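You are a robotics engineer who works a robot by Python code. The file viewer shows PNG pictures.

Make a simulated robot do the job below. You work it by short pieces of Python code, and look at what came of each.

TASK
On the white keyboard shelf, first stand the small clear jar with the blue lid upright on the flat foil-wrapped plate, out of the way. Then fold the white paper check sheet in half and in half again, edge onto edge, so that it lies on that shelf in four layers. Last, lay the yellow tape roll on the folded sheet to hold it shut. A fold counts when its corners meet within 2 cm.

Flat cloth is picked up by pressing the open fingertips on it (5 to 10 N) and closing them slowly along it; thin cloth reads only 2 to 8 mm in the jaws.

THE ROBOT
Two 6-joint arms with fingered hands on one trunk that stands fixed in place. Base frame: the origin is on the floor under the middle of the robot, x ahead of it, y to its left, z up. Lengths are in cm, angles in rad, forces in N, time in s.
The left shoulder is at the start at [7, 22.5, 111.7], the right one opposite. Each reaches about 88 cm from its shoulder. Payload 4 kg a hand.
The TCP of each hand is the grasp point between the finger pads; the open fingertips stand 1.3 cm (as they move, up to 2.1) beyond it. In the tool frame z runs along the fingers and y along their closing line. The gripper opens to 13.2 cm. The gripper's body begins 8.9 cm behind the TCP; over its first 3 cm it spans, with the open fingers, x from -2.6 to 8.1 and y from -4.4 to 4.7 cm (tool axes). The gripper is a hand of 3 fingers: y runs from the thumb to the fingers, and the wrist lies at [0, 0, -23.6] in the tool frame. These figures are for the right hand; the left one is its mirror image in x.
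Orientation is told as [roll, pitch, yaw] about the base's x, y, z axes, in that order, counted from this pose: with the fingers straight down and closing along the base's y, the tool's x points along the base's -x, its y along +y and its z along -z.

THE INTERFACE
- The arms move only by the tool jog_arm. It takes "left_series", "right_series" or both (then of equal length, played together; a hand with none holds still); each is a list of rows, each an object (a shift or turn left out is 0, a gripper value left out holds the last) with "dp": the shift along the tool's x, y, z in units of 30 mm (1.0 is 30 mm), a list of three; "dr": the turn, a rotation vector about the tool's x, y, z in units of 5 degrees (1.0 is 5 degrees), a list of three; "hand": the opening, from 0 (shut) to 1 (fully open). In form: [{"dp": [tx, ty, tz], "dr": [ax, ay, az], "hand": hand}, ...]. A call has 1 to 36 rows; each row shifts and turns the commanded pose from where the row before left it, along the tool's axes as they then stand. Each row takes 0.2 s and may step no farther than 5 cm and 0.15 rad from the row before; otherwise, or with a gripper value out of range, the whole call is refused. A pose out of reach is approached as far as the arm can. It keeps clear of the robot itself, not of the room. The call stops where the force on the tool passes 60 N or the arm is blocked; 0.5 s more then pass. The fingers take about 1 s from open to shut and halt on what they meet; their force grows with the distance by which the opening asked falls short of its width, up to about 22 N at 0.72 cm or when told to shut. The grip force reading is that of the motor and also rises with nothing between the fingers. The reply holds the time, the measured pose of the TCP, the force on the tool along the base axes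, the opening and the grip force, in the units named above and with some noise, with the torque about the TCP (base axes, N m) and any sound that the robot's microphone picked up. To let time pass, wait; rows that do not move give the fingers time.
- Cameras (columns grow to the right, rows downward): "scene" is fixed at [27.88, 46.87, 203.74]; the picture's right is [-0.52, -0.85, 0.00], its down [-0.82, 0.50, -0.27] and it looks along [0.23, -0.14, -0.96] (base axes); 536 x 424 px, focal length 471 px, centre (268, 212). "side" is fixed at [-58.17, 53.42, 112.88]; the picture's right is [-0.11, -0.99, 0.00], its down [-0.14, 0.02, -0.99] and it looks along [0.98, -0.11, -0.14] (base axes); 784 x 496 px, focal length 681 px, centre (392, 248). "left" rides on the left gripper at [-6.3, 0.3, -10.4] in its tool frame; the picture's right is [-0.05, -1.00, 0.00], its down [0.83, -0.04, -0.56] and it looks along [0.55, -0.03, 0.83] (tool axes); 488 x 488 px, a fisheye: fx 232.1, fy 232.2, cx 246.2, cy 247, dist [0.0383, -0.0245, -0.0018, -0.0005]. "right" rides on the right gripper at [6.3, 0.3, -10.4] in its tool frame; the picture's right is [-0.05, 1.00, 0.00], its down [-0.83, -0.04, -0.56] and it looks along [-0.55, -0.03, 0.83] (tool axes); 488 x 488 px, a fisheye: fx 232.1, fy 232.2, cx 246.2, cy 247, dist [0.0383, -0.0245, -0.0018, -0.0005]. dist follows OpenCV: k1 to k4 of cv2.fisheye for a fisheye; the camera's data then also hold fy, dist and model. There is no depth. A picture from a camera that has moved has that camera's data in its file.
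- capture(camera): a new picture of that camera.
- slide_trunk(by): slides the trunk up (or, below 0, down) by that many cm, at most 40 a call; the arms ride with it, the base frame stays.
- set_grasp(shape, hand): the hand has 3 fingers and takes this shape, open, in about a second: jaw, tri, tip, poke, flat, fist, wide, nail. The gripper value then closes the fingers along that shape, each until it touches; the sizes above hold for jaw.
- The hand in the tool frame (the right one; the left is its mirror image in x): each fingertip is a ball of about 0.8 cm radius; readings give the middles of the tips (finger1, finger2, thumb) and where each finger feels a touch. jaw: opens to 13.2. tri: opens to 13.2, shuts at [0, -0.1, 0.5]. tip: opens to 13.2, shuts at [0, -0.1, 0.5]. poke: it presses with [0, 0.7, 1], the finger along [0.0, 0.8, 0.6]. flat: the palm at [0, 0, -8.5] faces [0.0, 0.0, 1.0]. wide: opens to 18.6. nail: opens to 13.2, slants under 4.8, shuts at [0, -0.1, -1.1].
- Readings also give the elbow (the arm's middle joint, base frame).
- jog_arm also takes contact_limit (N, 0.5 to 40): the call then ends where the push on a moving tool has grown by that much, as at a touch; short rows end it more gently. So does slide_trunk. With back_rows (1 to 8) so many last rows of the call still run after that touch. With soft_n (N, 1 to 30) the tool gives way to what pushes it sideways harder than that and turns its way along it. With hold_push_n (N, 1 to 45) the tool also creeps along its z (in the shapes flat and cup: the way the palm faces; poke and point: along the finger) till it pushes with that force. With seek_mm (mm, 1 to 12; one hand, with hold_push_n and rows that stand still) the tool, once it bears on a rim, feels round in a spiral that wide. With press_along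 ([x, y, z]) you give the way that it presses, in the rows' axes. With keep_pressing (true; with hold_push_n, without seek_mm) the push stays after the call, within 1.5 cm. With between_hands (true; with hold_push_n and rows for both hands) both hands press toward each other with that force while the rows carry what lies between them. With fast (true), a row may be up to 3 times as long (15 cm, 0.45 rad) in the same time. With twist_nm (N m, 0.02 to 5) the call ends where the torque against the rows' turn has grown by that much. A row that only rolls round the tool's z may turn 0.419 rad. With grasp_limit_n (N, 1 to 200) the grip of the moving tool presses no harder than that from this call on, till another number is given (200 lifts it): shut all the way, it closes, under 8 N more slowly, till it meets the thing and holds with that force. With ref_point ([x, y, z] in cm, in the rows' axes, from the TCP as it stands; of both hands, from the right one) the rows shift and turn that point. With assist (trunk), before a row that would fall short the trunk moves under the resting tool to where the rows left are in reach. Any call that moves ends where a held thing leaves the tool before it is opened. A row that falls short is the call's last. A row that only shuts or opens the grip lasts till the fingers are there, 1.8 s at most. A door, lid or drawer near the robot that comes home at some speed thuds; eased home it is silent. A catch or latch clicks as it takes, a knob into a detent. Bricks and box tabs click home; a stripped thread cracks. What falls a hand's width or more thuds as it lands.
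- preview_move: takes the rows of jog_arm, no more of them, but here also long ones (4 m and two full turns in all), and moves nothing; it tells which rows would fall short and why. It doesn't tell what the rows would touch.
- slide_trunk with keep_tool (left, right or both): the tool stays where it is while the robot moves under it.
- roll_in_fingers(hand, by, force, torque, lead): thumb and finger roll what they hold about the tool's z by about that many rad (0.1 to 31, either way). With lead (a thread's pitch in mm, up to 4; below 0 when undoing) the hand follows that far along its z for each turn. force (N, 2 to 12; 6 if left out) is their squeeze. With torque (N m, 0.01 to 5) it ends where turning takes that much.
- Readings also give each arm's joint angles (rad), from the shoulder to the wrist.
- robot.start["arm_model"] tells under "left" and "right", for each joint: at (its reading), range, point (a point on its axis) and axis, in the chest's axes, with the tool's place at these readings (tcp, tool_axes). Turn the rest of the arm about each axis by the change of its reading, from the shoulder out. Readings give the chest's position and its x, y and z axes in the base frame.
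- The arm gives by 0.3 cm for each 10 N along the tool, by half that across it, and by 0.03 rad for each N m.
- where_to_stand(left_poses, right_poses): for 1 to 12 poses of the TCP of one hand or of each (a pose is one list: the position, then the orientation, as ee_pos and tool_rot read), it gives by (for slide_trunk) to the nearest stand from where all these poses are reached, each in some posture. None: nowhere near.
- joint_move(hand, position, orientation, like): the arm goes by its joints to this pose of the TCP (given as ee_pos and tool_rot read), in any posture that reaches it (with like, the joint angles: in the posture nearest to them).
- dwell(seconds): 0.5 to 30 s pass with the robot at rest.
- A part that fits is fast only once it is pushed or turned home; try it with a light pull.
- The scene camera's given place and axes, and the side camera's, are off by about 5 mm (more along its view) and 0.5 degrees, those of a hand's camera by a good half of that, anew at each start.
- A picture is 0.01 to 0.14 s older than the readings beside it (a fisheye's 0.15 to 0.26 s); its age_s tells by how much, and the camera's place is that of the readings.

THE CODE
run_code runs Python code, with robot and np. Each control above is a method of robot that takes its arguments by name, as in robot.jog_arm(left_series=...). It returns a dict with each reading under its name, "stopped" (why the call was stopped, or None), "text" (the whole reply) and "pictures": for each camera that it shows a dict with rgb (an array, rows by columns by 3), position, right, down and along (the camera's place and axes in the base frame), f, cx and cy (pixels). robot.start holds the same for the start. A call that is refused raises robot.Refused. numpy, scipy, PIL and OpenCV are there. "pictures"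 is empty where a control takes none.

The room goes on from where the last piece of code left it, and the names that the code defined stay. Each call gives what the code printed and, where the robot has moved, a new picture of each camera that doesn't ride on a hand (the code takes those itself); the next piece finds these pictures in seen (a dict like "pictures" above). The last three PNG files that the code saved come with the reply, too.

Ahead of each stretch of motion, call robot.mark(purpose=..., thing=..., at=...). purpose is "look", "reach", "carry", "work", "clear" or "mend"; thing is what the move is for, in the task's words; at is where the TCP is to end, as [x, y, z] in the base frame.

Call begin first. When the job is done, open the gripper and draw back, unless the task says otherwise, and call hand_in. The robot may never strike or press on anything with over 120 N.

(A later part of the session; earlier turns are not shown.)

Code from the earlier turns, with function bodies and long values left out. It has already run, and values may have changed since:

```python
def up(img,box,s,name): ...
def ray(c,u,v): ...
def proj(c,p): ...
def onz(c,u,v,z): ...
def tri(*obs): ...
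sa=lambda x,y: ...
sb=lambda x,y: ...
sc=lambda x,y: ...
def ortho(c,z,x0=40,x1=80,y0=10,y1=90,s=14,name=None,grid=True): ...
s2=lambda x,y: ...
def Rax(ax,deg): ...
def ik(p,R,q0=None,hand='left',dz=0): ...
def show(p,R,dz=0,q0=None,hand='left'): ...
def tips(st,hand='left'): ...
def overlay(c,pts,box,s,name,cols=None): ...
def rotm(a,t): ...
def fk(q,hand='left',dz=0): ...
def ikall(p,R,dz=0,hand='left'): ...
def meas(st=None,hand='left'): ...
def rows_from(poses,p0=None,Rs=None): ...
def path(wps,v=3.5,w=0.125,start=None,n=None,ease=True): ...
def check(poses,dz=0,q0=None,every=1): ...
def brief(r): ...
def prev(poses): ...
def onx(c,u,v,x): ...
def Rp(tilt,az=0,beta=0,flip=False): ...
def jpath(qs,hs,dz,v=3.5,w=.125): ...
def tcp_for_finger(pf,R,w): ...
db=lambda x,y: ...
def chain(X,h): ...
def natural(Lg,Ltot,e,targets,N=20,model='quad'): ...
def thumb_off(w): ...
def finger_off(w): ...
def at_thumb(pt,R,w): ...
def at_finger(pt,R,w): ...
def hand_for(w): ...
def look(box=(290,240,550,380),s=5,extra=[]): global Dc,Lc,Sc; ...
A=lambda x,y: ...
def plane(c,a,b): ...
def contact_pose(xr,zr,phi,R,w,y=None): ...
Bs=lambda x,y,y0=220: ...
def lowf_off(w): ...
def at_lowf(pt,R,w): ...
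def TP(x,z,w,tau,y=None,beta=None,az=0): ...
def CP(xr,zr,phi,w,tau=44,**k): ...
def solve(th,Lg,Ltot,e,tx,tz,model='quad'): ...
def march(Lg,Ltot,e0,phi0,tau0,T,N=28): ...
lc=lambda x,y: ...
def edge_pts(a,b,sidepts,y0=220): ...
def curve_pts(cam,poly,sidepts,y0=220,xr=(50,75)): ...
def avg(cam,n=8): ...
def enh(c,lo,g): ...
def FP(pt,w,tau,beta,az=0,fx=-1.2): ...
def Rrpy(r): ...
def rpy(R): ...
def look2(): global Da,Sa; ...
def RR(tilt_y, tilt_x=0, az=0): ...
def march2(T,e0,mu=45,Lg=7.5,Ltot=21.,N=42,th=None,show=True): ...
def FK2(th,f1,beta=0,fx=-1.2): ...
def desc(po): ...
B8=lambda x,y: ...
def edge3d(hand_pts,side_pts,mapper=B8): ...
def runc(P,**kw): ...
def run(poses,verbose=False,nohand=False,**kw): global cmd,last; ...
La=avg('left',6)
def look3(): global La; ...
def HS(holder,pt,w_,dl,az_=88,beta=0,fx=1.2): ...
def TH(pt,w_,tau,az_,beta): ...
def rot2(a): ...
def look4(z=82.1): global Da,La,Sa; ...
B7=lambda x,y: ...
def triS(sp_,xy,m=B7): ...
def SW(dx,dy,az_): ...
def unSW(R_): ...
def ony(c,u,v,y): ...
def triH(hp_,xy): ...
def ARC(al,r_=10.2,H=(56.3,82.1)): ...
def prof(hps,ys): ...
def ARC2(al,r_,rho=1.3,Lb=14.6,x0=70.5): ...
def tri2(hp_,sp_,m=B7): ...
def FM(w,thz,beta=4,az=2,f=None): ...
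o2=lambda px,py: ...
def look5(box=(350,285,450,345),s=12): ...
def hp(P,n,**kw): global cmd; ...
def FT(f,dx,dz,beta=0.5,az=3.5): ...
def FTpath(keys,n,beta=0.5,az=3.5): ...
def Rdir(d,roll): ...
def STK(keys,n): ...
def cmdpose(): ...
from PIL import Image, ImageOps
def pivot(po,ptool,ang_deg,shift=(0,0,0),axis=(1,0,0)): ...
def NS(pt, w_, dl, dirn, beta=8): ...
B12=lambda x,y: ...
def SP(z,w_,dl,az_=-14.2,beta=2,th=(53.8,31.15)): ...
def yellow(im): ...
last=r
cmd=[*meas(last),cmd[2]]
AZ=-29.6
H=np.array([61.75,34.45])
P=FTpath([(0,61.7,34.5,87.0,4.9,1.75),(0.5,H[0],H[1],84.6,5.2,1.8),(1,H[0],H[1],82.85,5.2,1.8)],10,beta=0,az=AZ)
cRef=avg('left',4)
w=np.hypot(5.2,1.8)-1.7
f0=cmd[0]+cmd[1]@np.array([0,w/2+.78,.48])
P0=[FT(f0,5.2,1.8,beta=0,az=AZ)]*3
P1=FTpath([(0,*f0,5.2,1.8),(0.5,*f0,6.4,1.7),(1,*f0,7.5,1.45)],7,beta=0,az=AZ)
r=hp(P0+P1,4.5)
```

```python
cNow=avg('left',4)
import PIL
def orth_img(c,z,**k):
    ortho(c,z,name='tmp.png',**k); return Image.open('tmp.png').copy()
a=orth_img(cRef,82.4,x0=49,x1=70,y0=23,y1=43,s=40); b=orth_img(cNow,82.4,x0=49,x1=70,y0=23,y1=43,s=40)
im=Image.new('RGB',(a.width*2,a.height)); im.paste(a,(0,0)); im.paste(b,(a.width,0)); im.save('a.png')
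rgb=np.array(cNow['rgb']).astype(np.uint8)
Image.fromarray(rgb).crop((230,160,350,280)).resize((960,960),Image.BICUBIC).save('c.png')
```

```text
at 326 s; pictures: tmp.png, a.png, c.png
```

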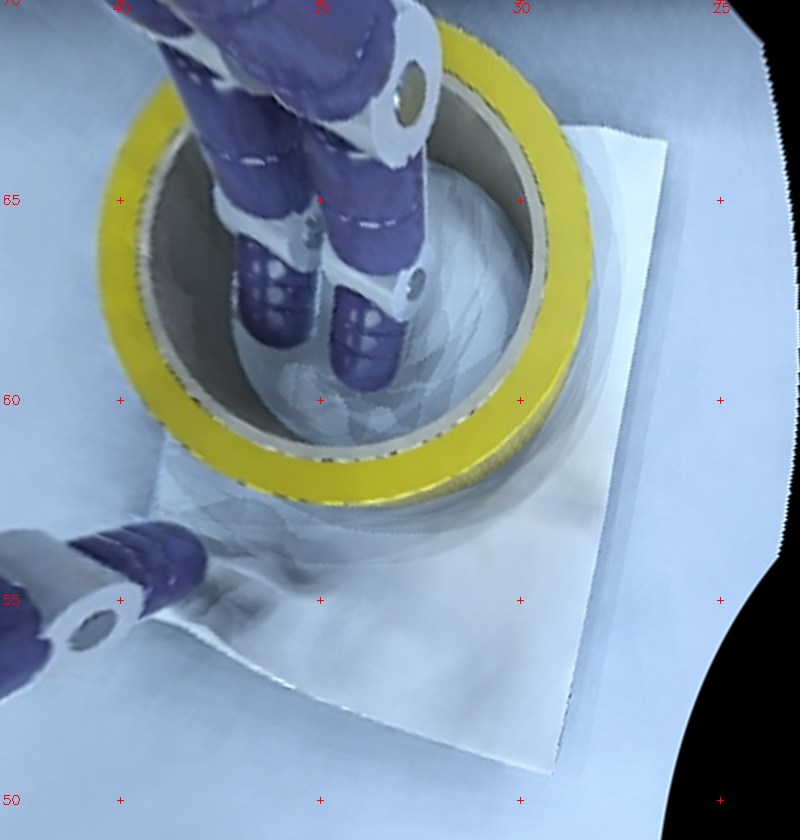

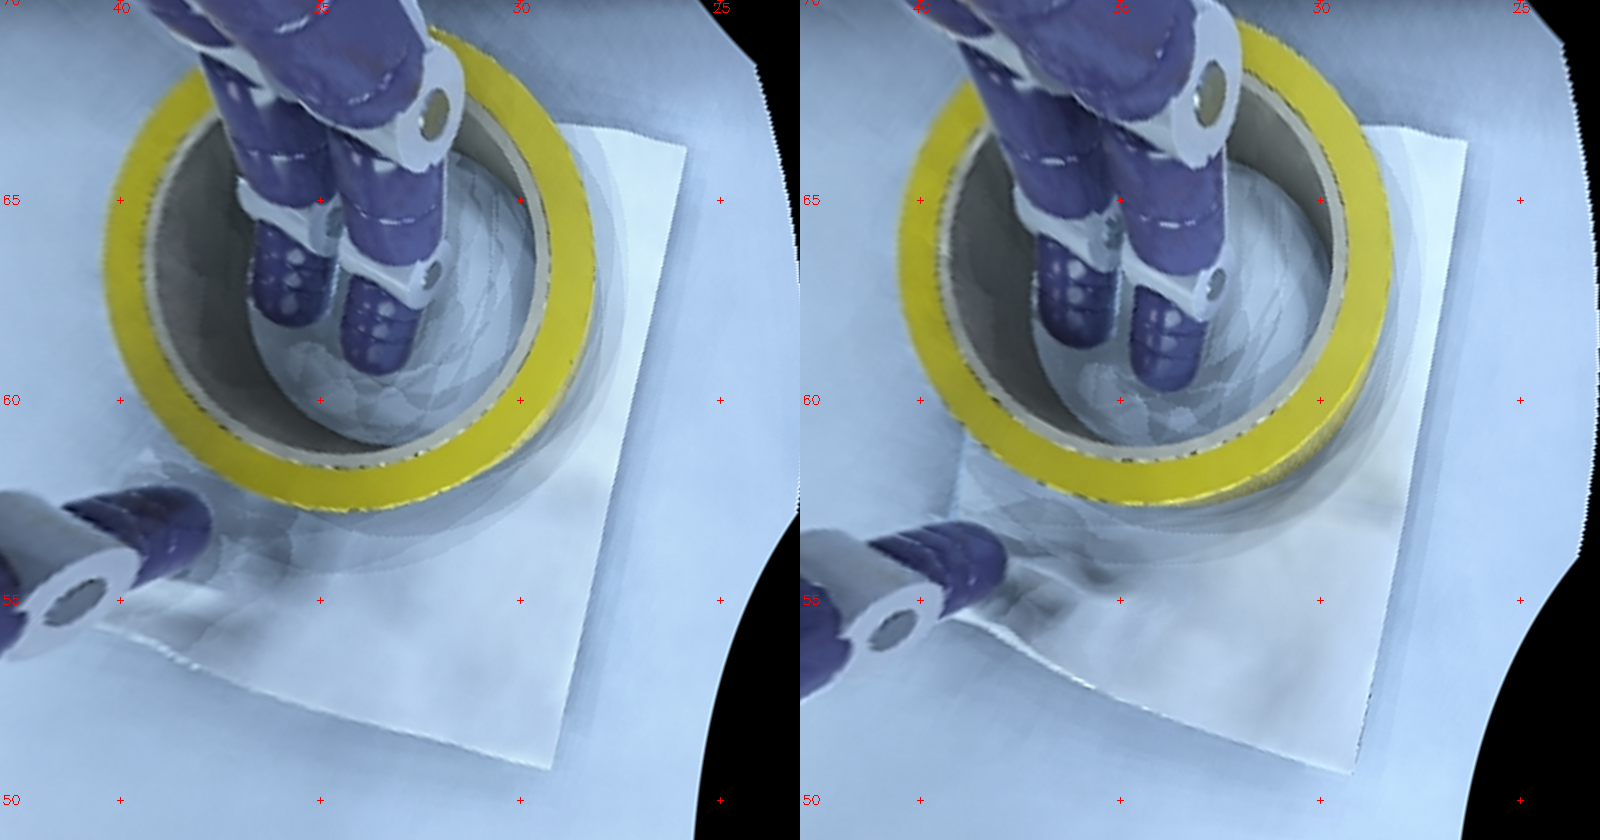

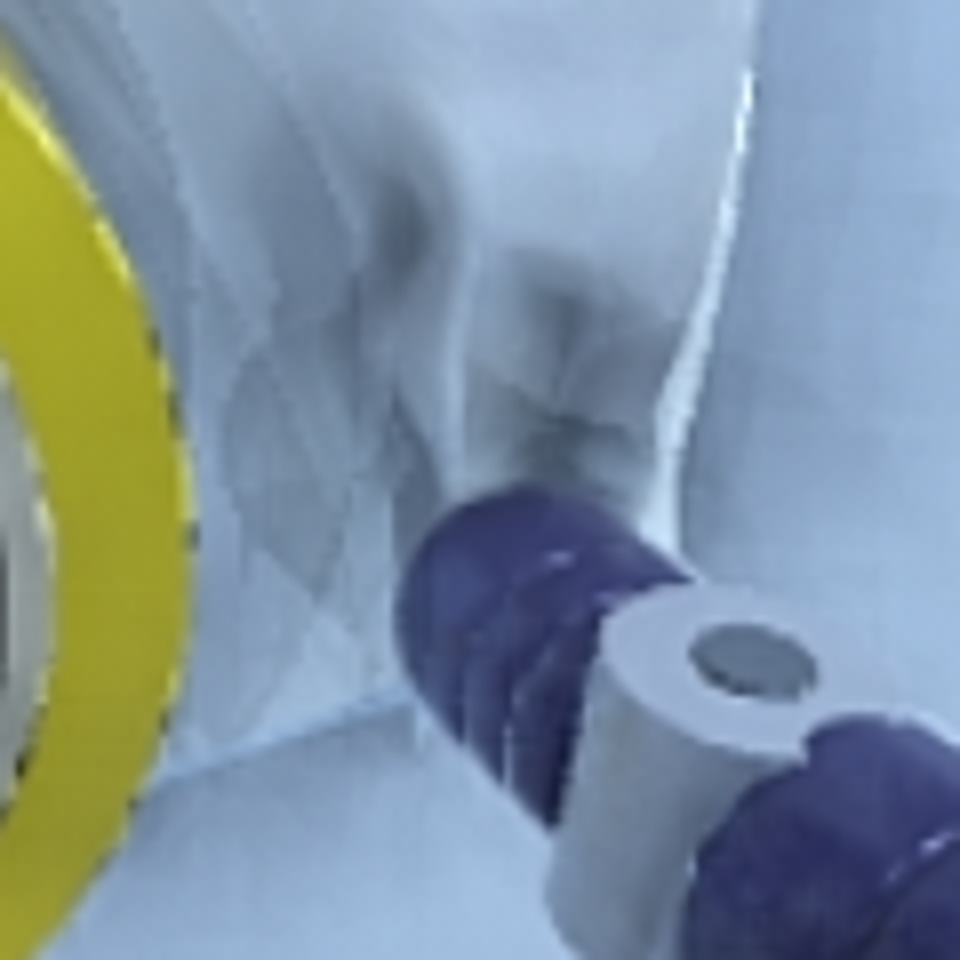

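```python
r=robot.capture(camera='left'); print(r['text'])
look5((370,285,470,350),s=12)
```

```text
taken
at 326 s; pictures: c.png, a.png, b.png
```

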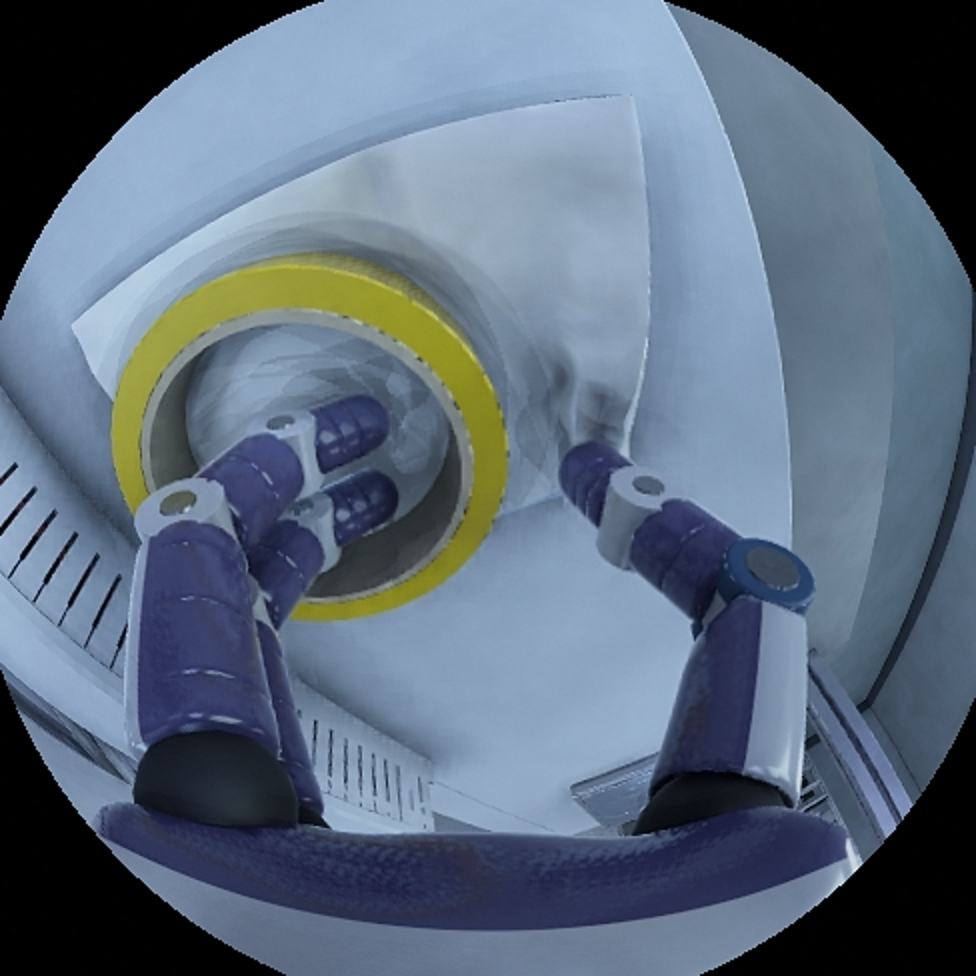

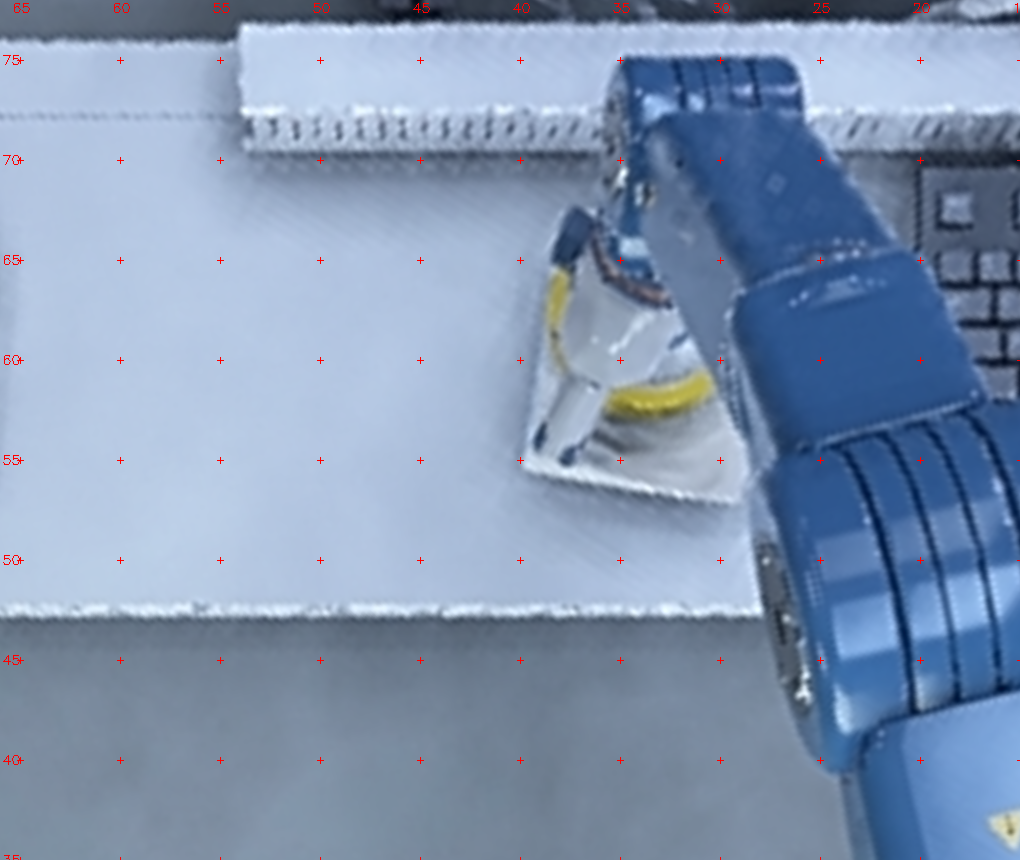

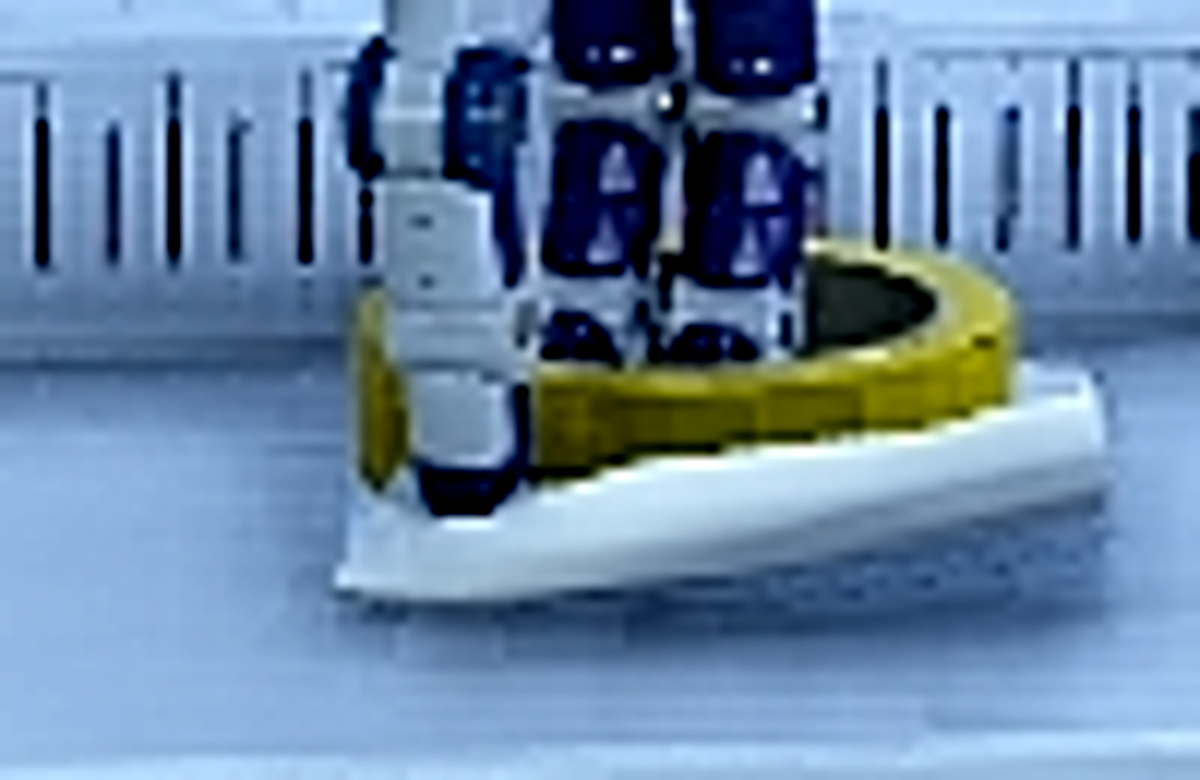

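```python
w=np.hypot(7.5,1.45)-1.7
f1=cmd[0]+cmd[1]@np.array([0,w/2+.78,.48]); print(np.round(f1,2))
base=FT(f1,7.5,1.45,beta=0,az=AZ)
Pa=[(base[0],base[1],ww/13.2) for ww in (4.85,5.25,5.6,w)]
Pb=FTpath([(0,*f1,7.5,1.45),(1,*(f1+[-0.1,0.05,0]),7.9,1.15)],2,beta=0,az=AZ)[-1:]
robot.mark(purpose="work", thing="folded check sheet (smooth the raised end of the fold)", at=[float(v) for v in Pb[-1][0]])
r=hp(Pa+Pb,4.5,grasp_limit_n=1.5)
print(np.round(tips(last),2)); print([l for l in r['text'].splitlines() if 'touch' in l or 'left_fingertips' in l])
look5((370,285,470,350),s=12)
rgb=np.array(La['rgb']).astype(np.uint8)
Image.fromarray(rgb).resize((976,976),Image.BICUBIC).save('c.png')
```

```text
[61.74 34.53 82.95]
t 327.8 stopped None pos [58.12, 36.54, 84.04] rot [-0.122, 0.006, -2.089] F [-1.2, 1.1, 3.3] w 6.62 grip 1.7 q [1.876, 0.274, 0.0, 1.229, -0.257, -0.719, -0.578]
[[61.2  33.37 82.98]
 [62.41 35.46 83.  ]
 [54.65 38.56 84.13]]
['left_fingertips: [[-1.24, 4.34, 0.53], [1.18, 4.36, 0.52], [0.04, -4.0, 0.4]]']
at 328 s; pictures: scene, side, a.png, b.png, c.png
```

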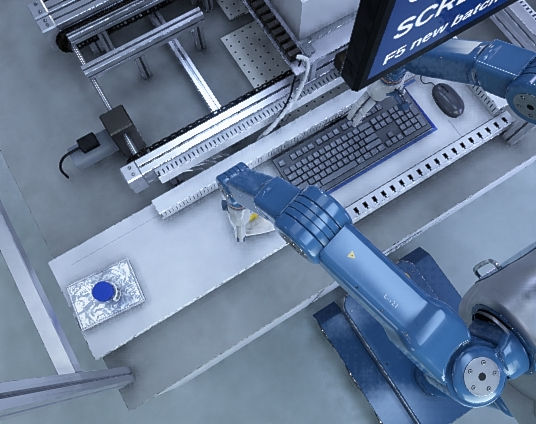

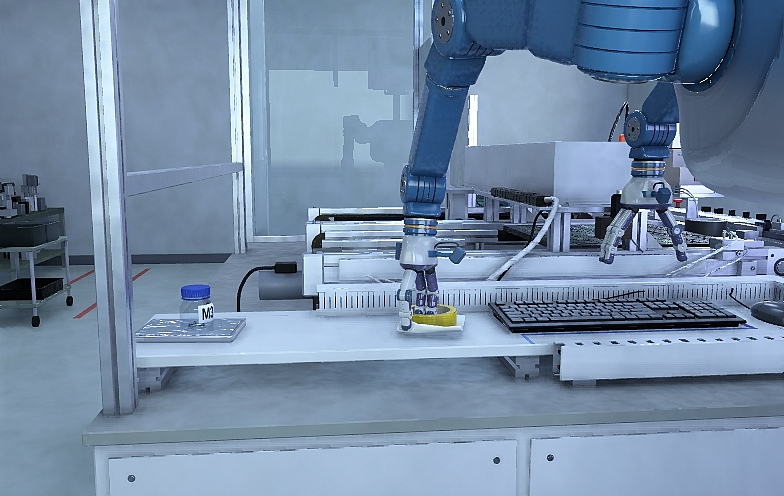

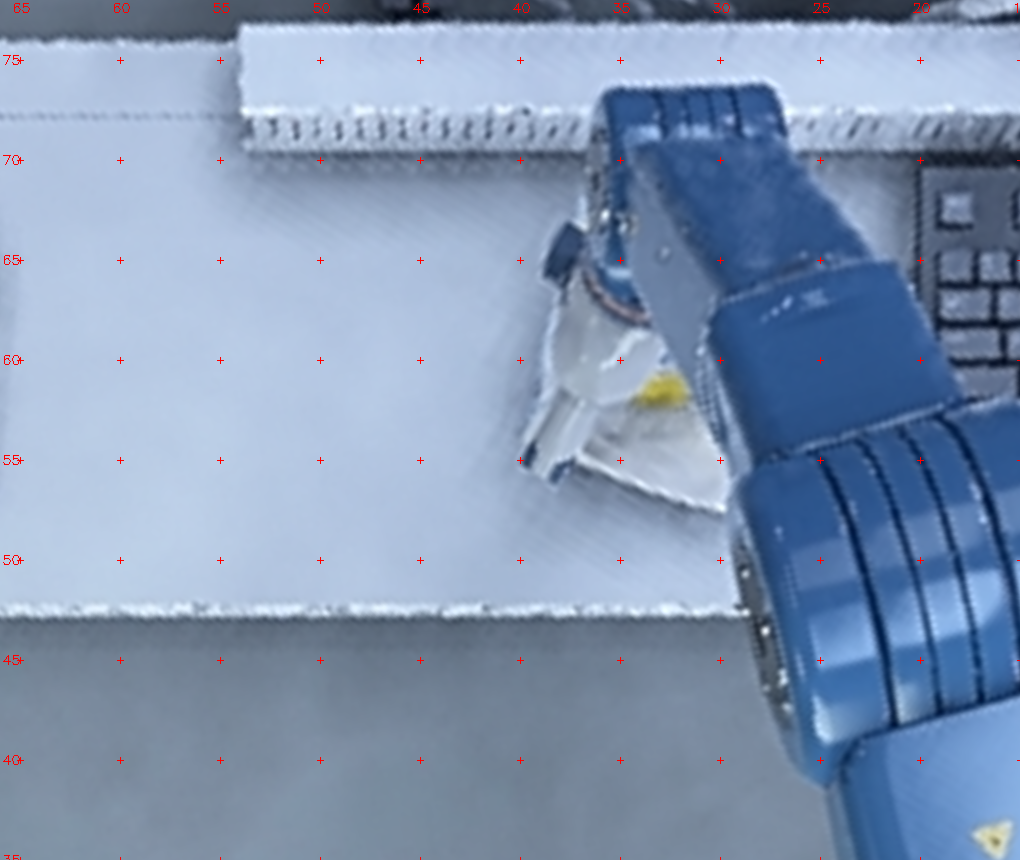

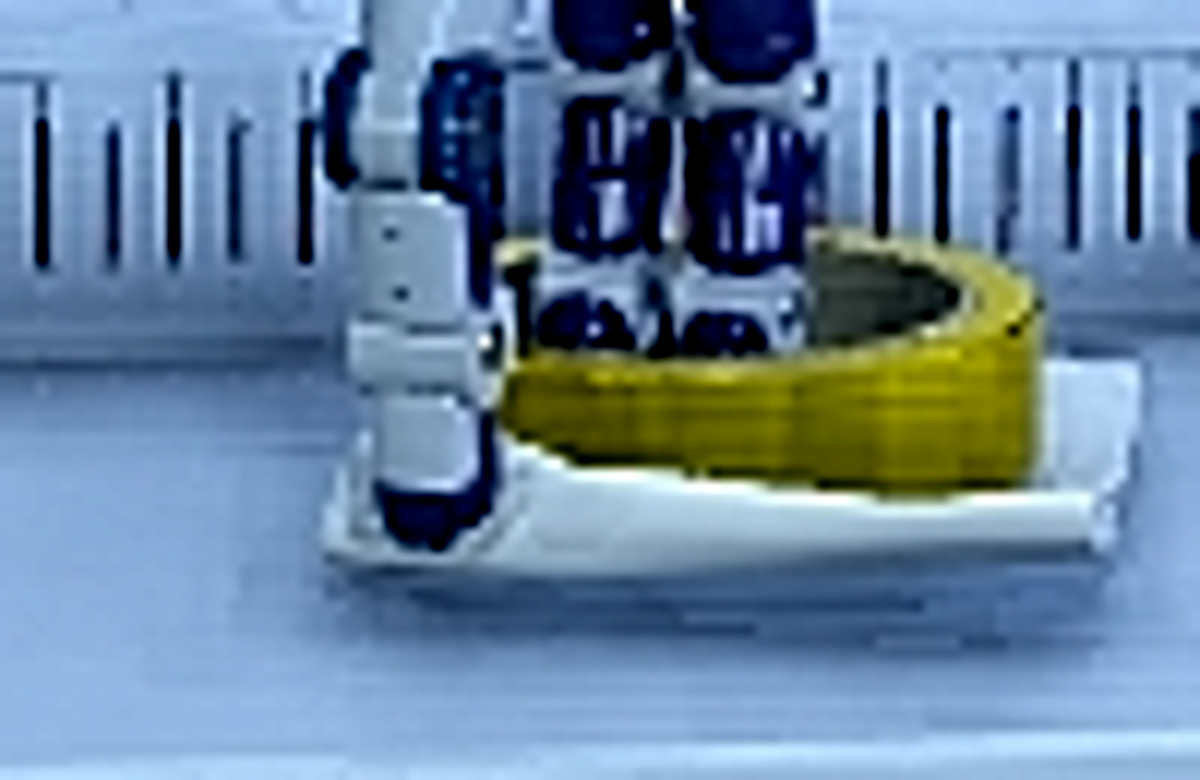

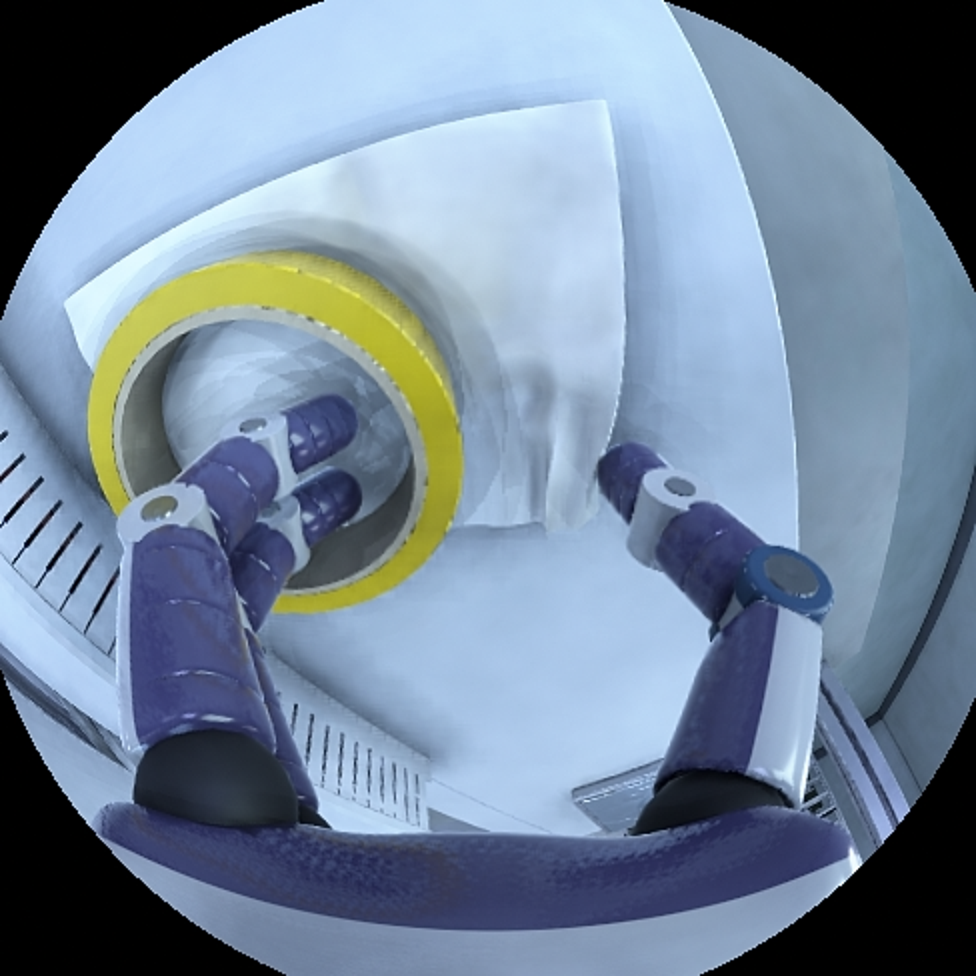

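```python
cNow=avg('left',4)
a=orth_img(cRef,82.4,x0=49,x1=70,y0=23,y1=43,s=40); b=orth_img(cNow,82.4,x0=49,x1=70,y0=23,y1=43,s=40)
im=Image.new('RGB',(a.width*2,a.height)); im.paste(a,(0,0)); im.paste(b,(a.width,0)); im.save('a.png')
rgb=np.array(cNow['rgb']).astype(float)
cr=rgb[160:280,220:340]; cr=np.clip((cr-90)*1.9,0,255).astype(np.uint8)
Image.fromarray(cr).resize((960,960),Image.BICUBIC).save('c.png')
```

```text
at 328 s; pictures: tmp.png, a.png, c.png
```

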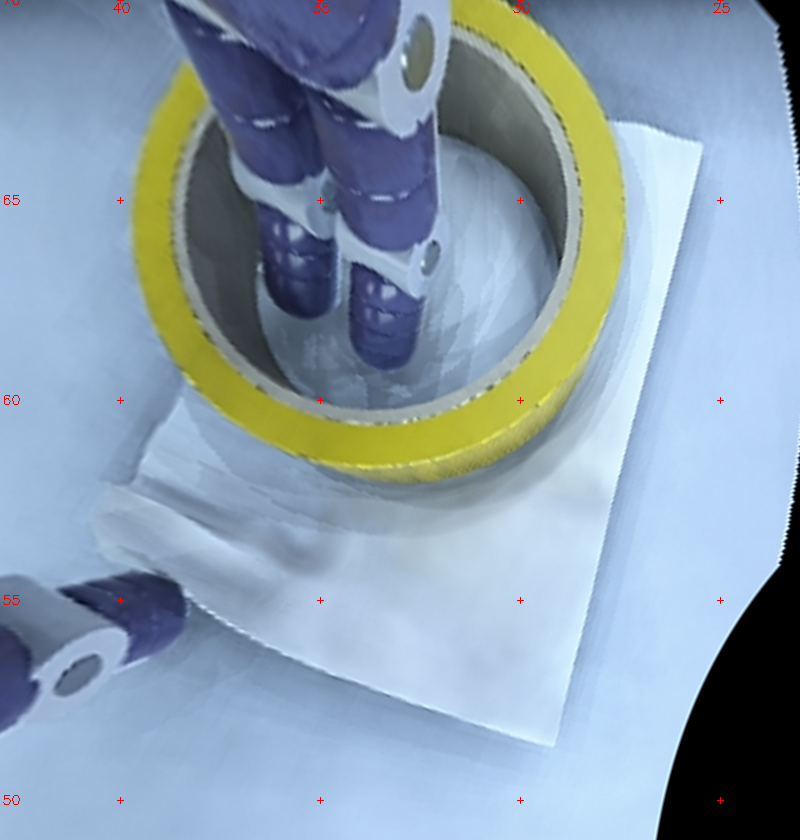

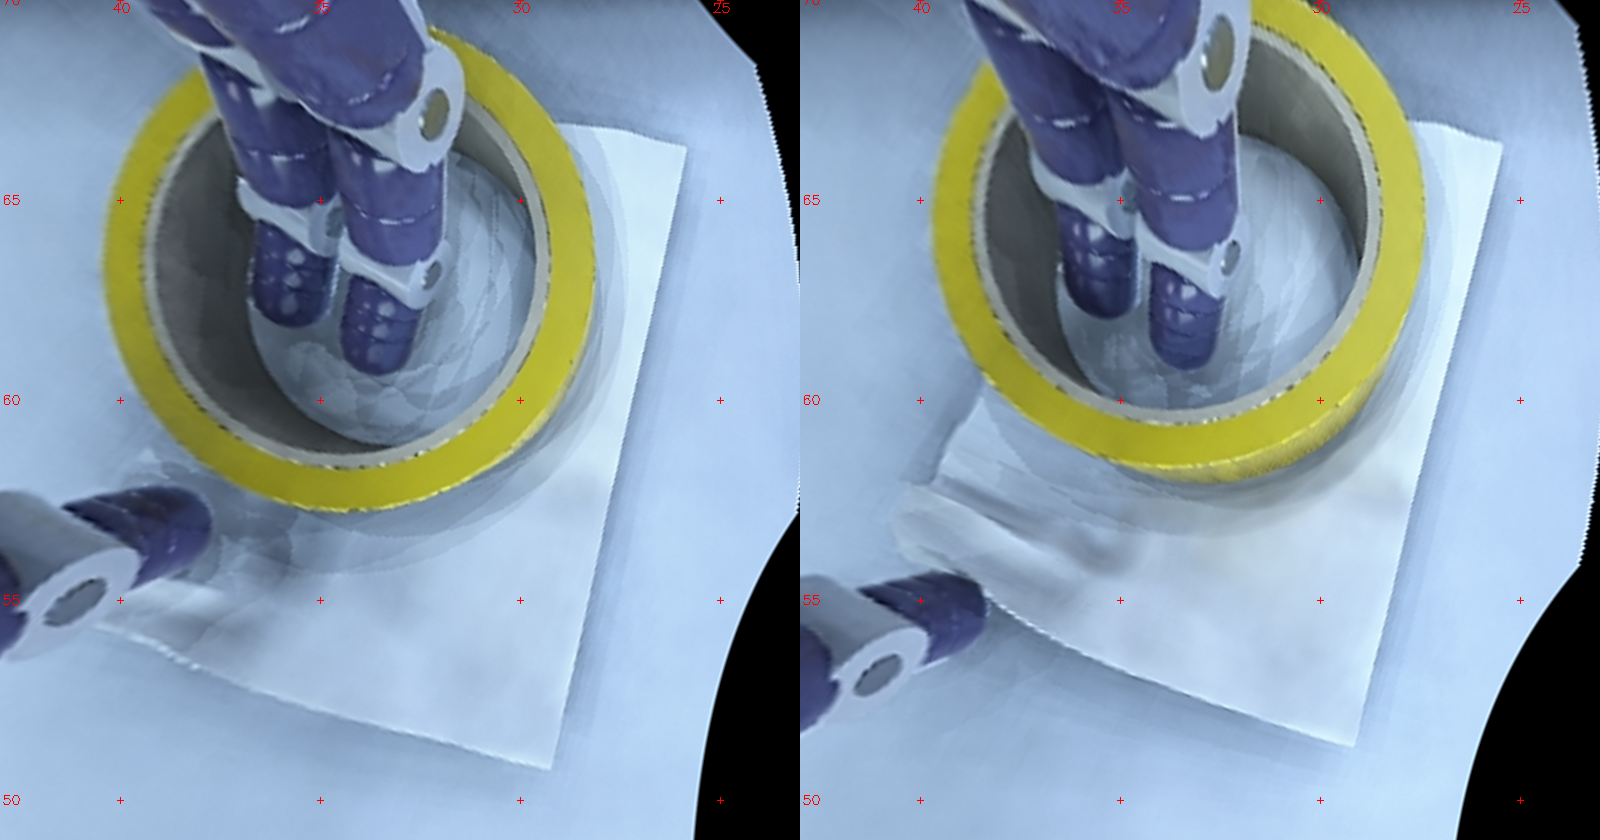

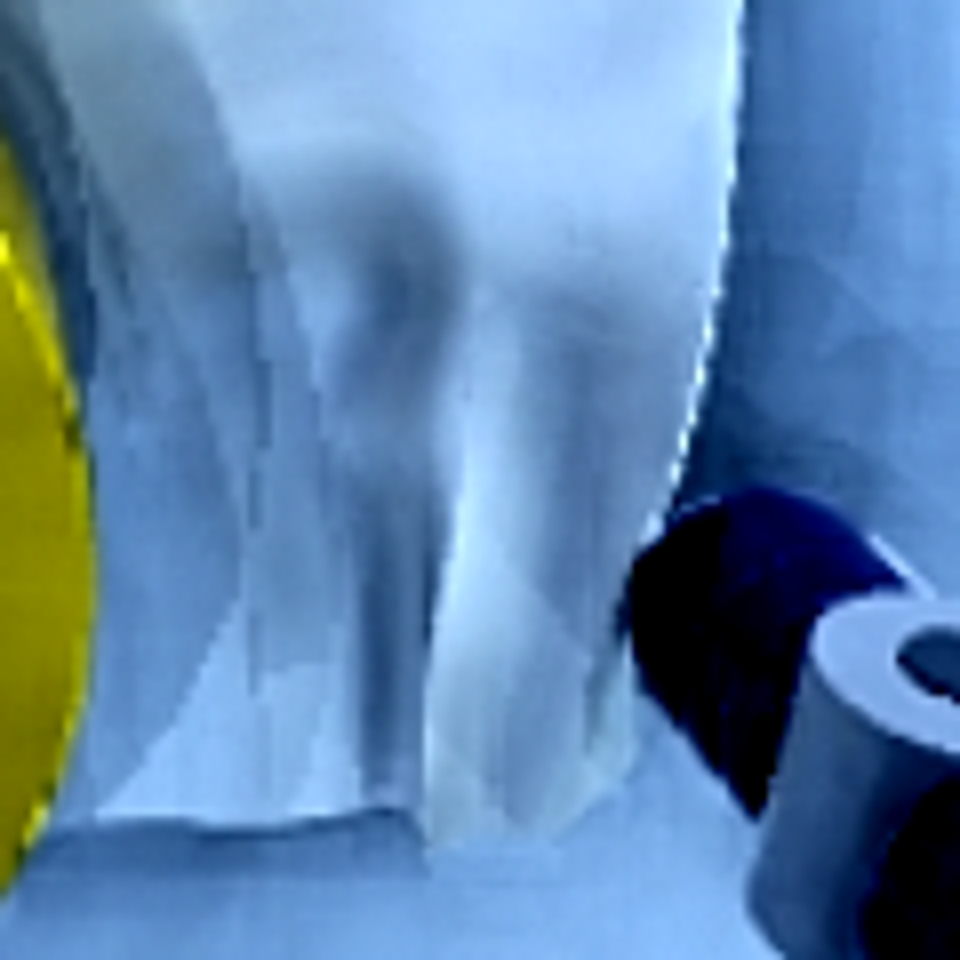

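```python
cmd=[*meas(last),cmd[2]]
tp=np.array(tips(last)); fm=(tp[0]+tp[1])/2; print(np.round(fm,2))
w=cmd[2]*13.2
f1=cmd[0]+cmd[1]@np.array([0,w/2+.78,.48]); print(np.round(f1,2),w)
AZ=-29.6
P=FTpath([(0,*f1,7.9,1.15),(0.25,f1[0]+0.1,f1[1]-0.05,84.0,8.35,1.3),(0.6,61.9,34.4,85.9,7.6,1.3),(1,62.3,34.2,86.6,5.6,0.7)],8,beta=0,az=AZ)
for p in P: print(np.round(p[0],2), round(p[2]*13.2,2), np.round(p[0]+p[1]@np.array([0,-p[2]*6.6-.9,.4]),2))
robot.mark(purpose="mend", thing="folded check sheet (set the thumb behind the tuck again)", at=[float(v) for v in P[-1][0]])
r=runc(P,grasp_limit_n=1.5)
print(np.round(tips(last),2))
look5((370,285,470,350),s=12)
rgb=np.array(La['rgb']).astype(np.uint8)
Image.fromarray(rgb).resize((976,976),Image.BICUBIC).save('c.png')
```

```text
[61.8  34.41 82.99]
[61.45 34.65 83.09] 6.283263743607623
[58.02 36.6  84.54] 6.63 [54.35 38.69 84.73]
[58.04 36.59 85.07] 6.75 [54.31 38.71 85.28]
[58.2  36.5  85.77] 6.62 [54.52 38.59 85.98]
[58.47 36.35 86.54] 6.31 [54.94 38.35 86.75]
[58.77 36.18 87.03] 5.93 [55.4  38.09 87.24]
[59.11 35.99 87.29] 5.42 [55.96 37.78 87.45]
[59.52 35.77 87.41] 4.74 [56.65 37.4  87.46]
[59.97 35.53 87.37] 3.94 [57.45 36.96 87.28]
t 330.4 stopped None pos [59.92, 35.54, 87.12] rot [-0.117, -0.005, -2.082] F [0.7, -0.1, 0.1] w 4.17 grip 1.2 q [1.923, 0.253, 0.0, 1.196, -0.223, -0.799, -0.583]
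[[61.96 33.01 86.31]
 [63.07 35.16 86.21]
 [57.32 37.03 87.03]]
at 330 s; pictures: scene, side, a.png, b.png, c.png
```

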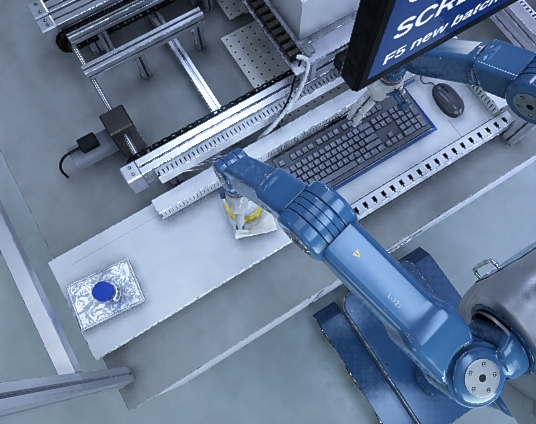

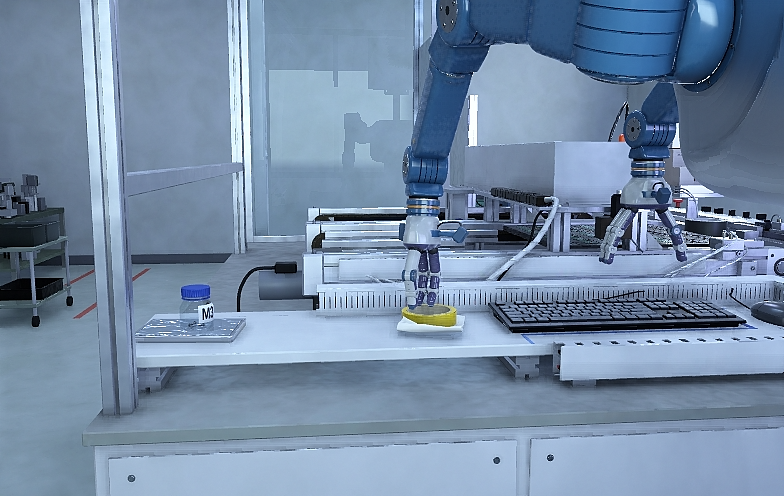

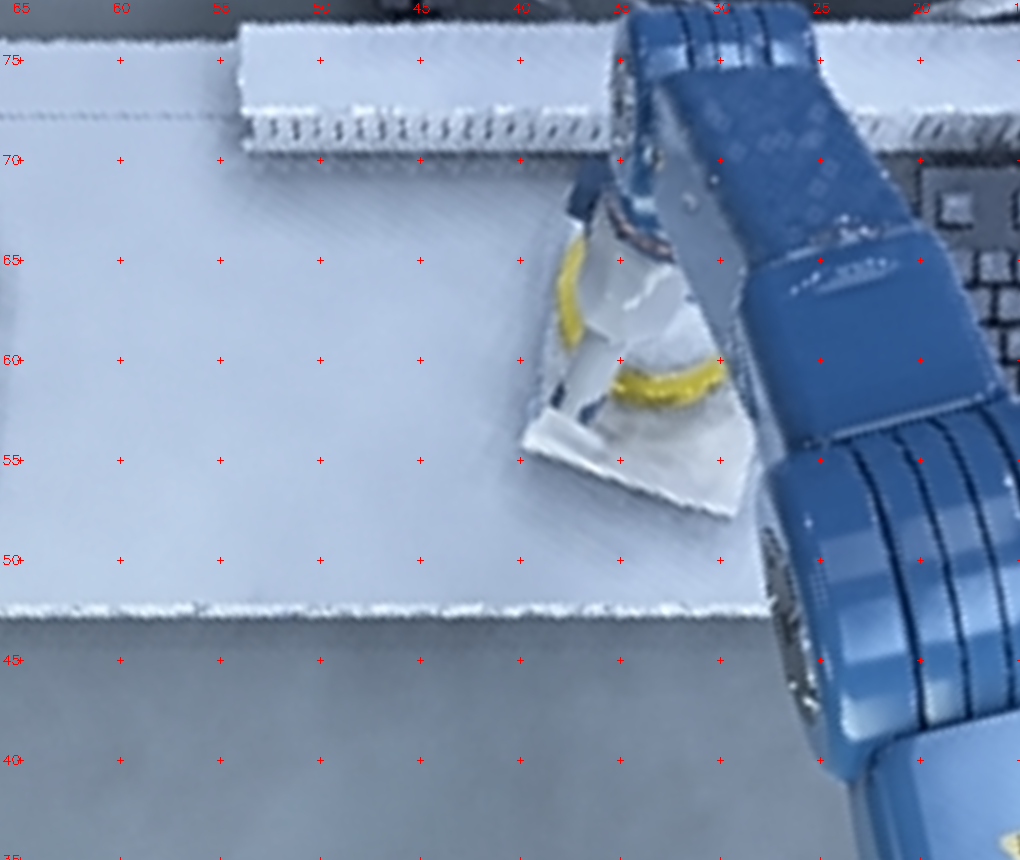

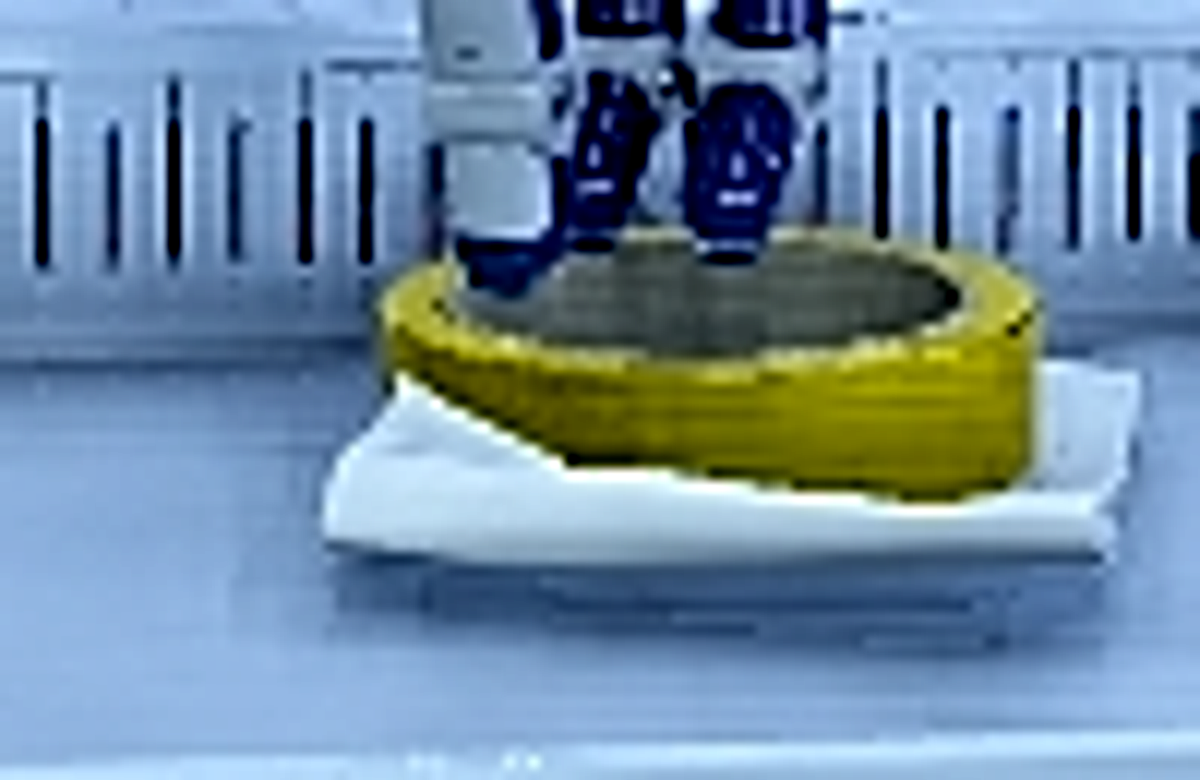

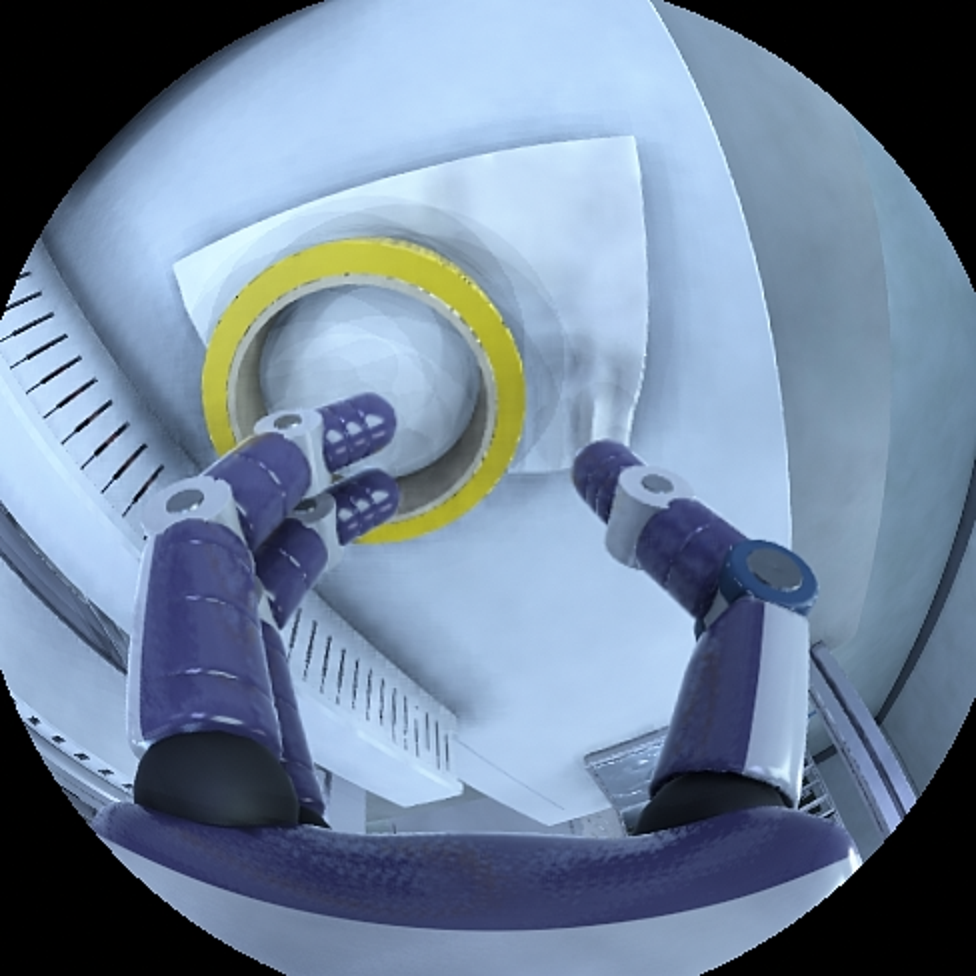

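```python
cH=avg('left',5)
a=orth_img(cH,84.7,x0=50,x1=70,y0=24,y1=44,s=45); b=orth_img(cH,83.0,x0=50,x1=70,y0=24,y1=44,s=45)
im=Image.new('RGB',(a.width*2,a.height)); im.paste(a,(0,0)); im.paste(b,(a.width,0)); im.save('a.png')
A_=np.array(a).astype(int); m=(A_[...,0]>120)&(A_[...,1]>120)&(A_[...,2]<90)
ys,xs=np.nonzero(m); X=70-ys/45; Y=44-xs/45
from scipy.optimize import least_squares
s_=least_squares(lambda p:np.hypot(X-p[0],Y-p[1])-p[2],[63,33,4.6],loss='soft_l1',f_scale=0.3); print(s_.x)
rgb=np.array(cH['rgb']).astype(float)
cr=rgb[150:270,230:350]; cr=np.clip((cr-90)*1.7,0,255).astype(np.uint8)
Image.fromarray(cr).resize((960,960),Image.BICUBIC).save('c.png')
```

```text
[63.   32.87  4.54]
at 330 s; pictures: tmp.png, a.png, c.png
```

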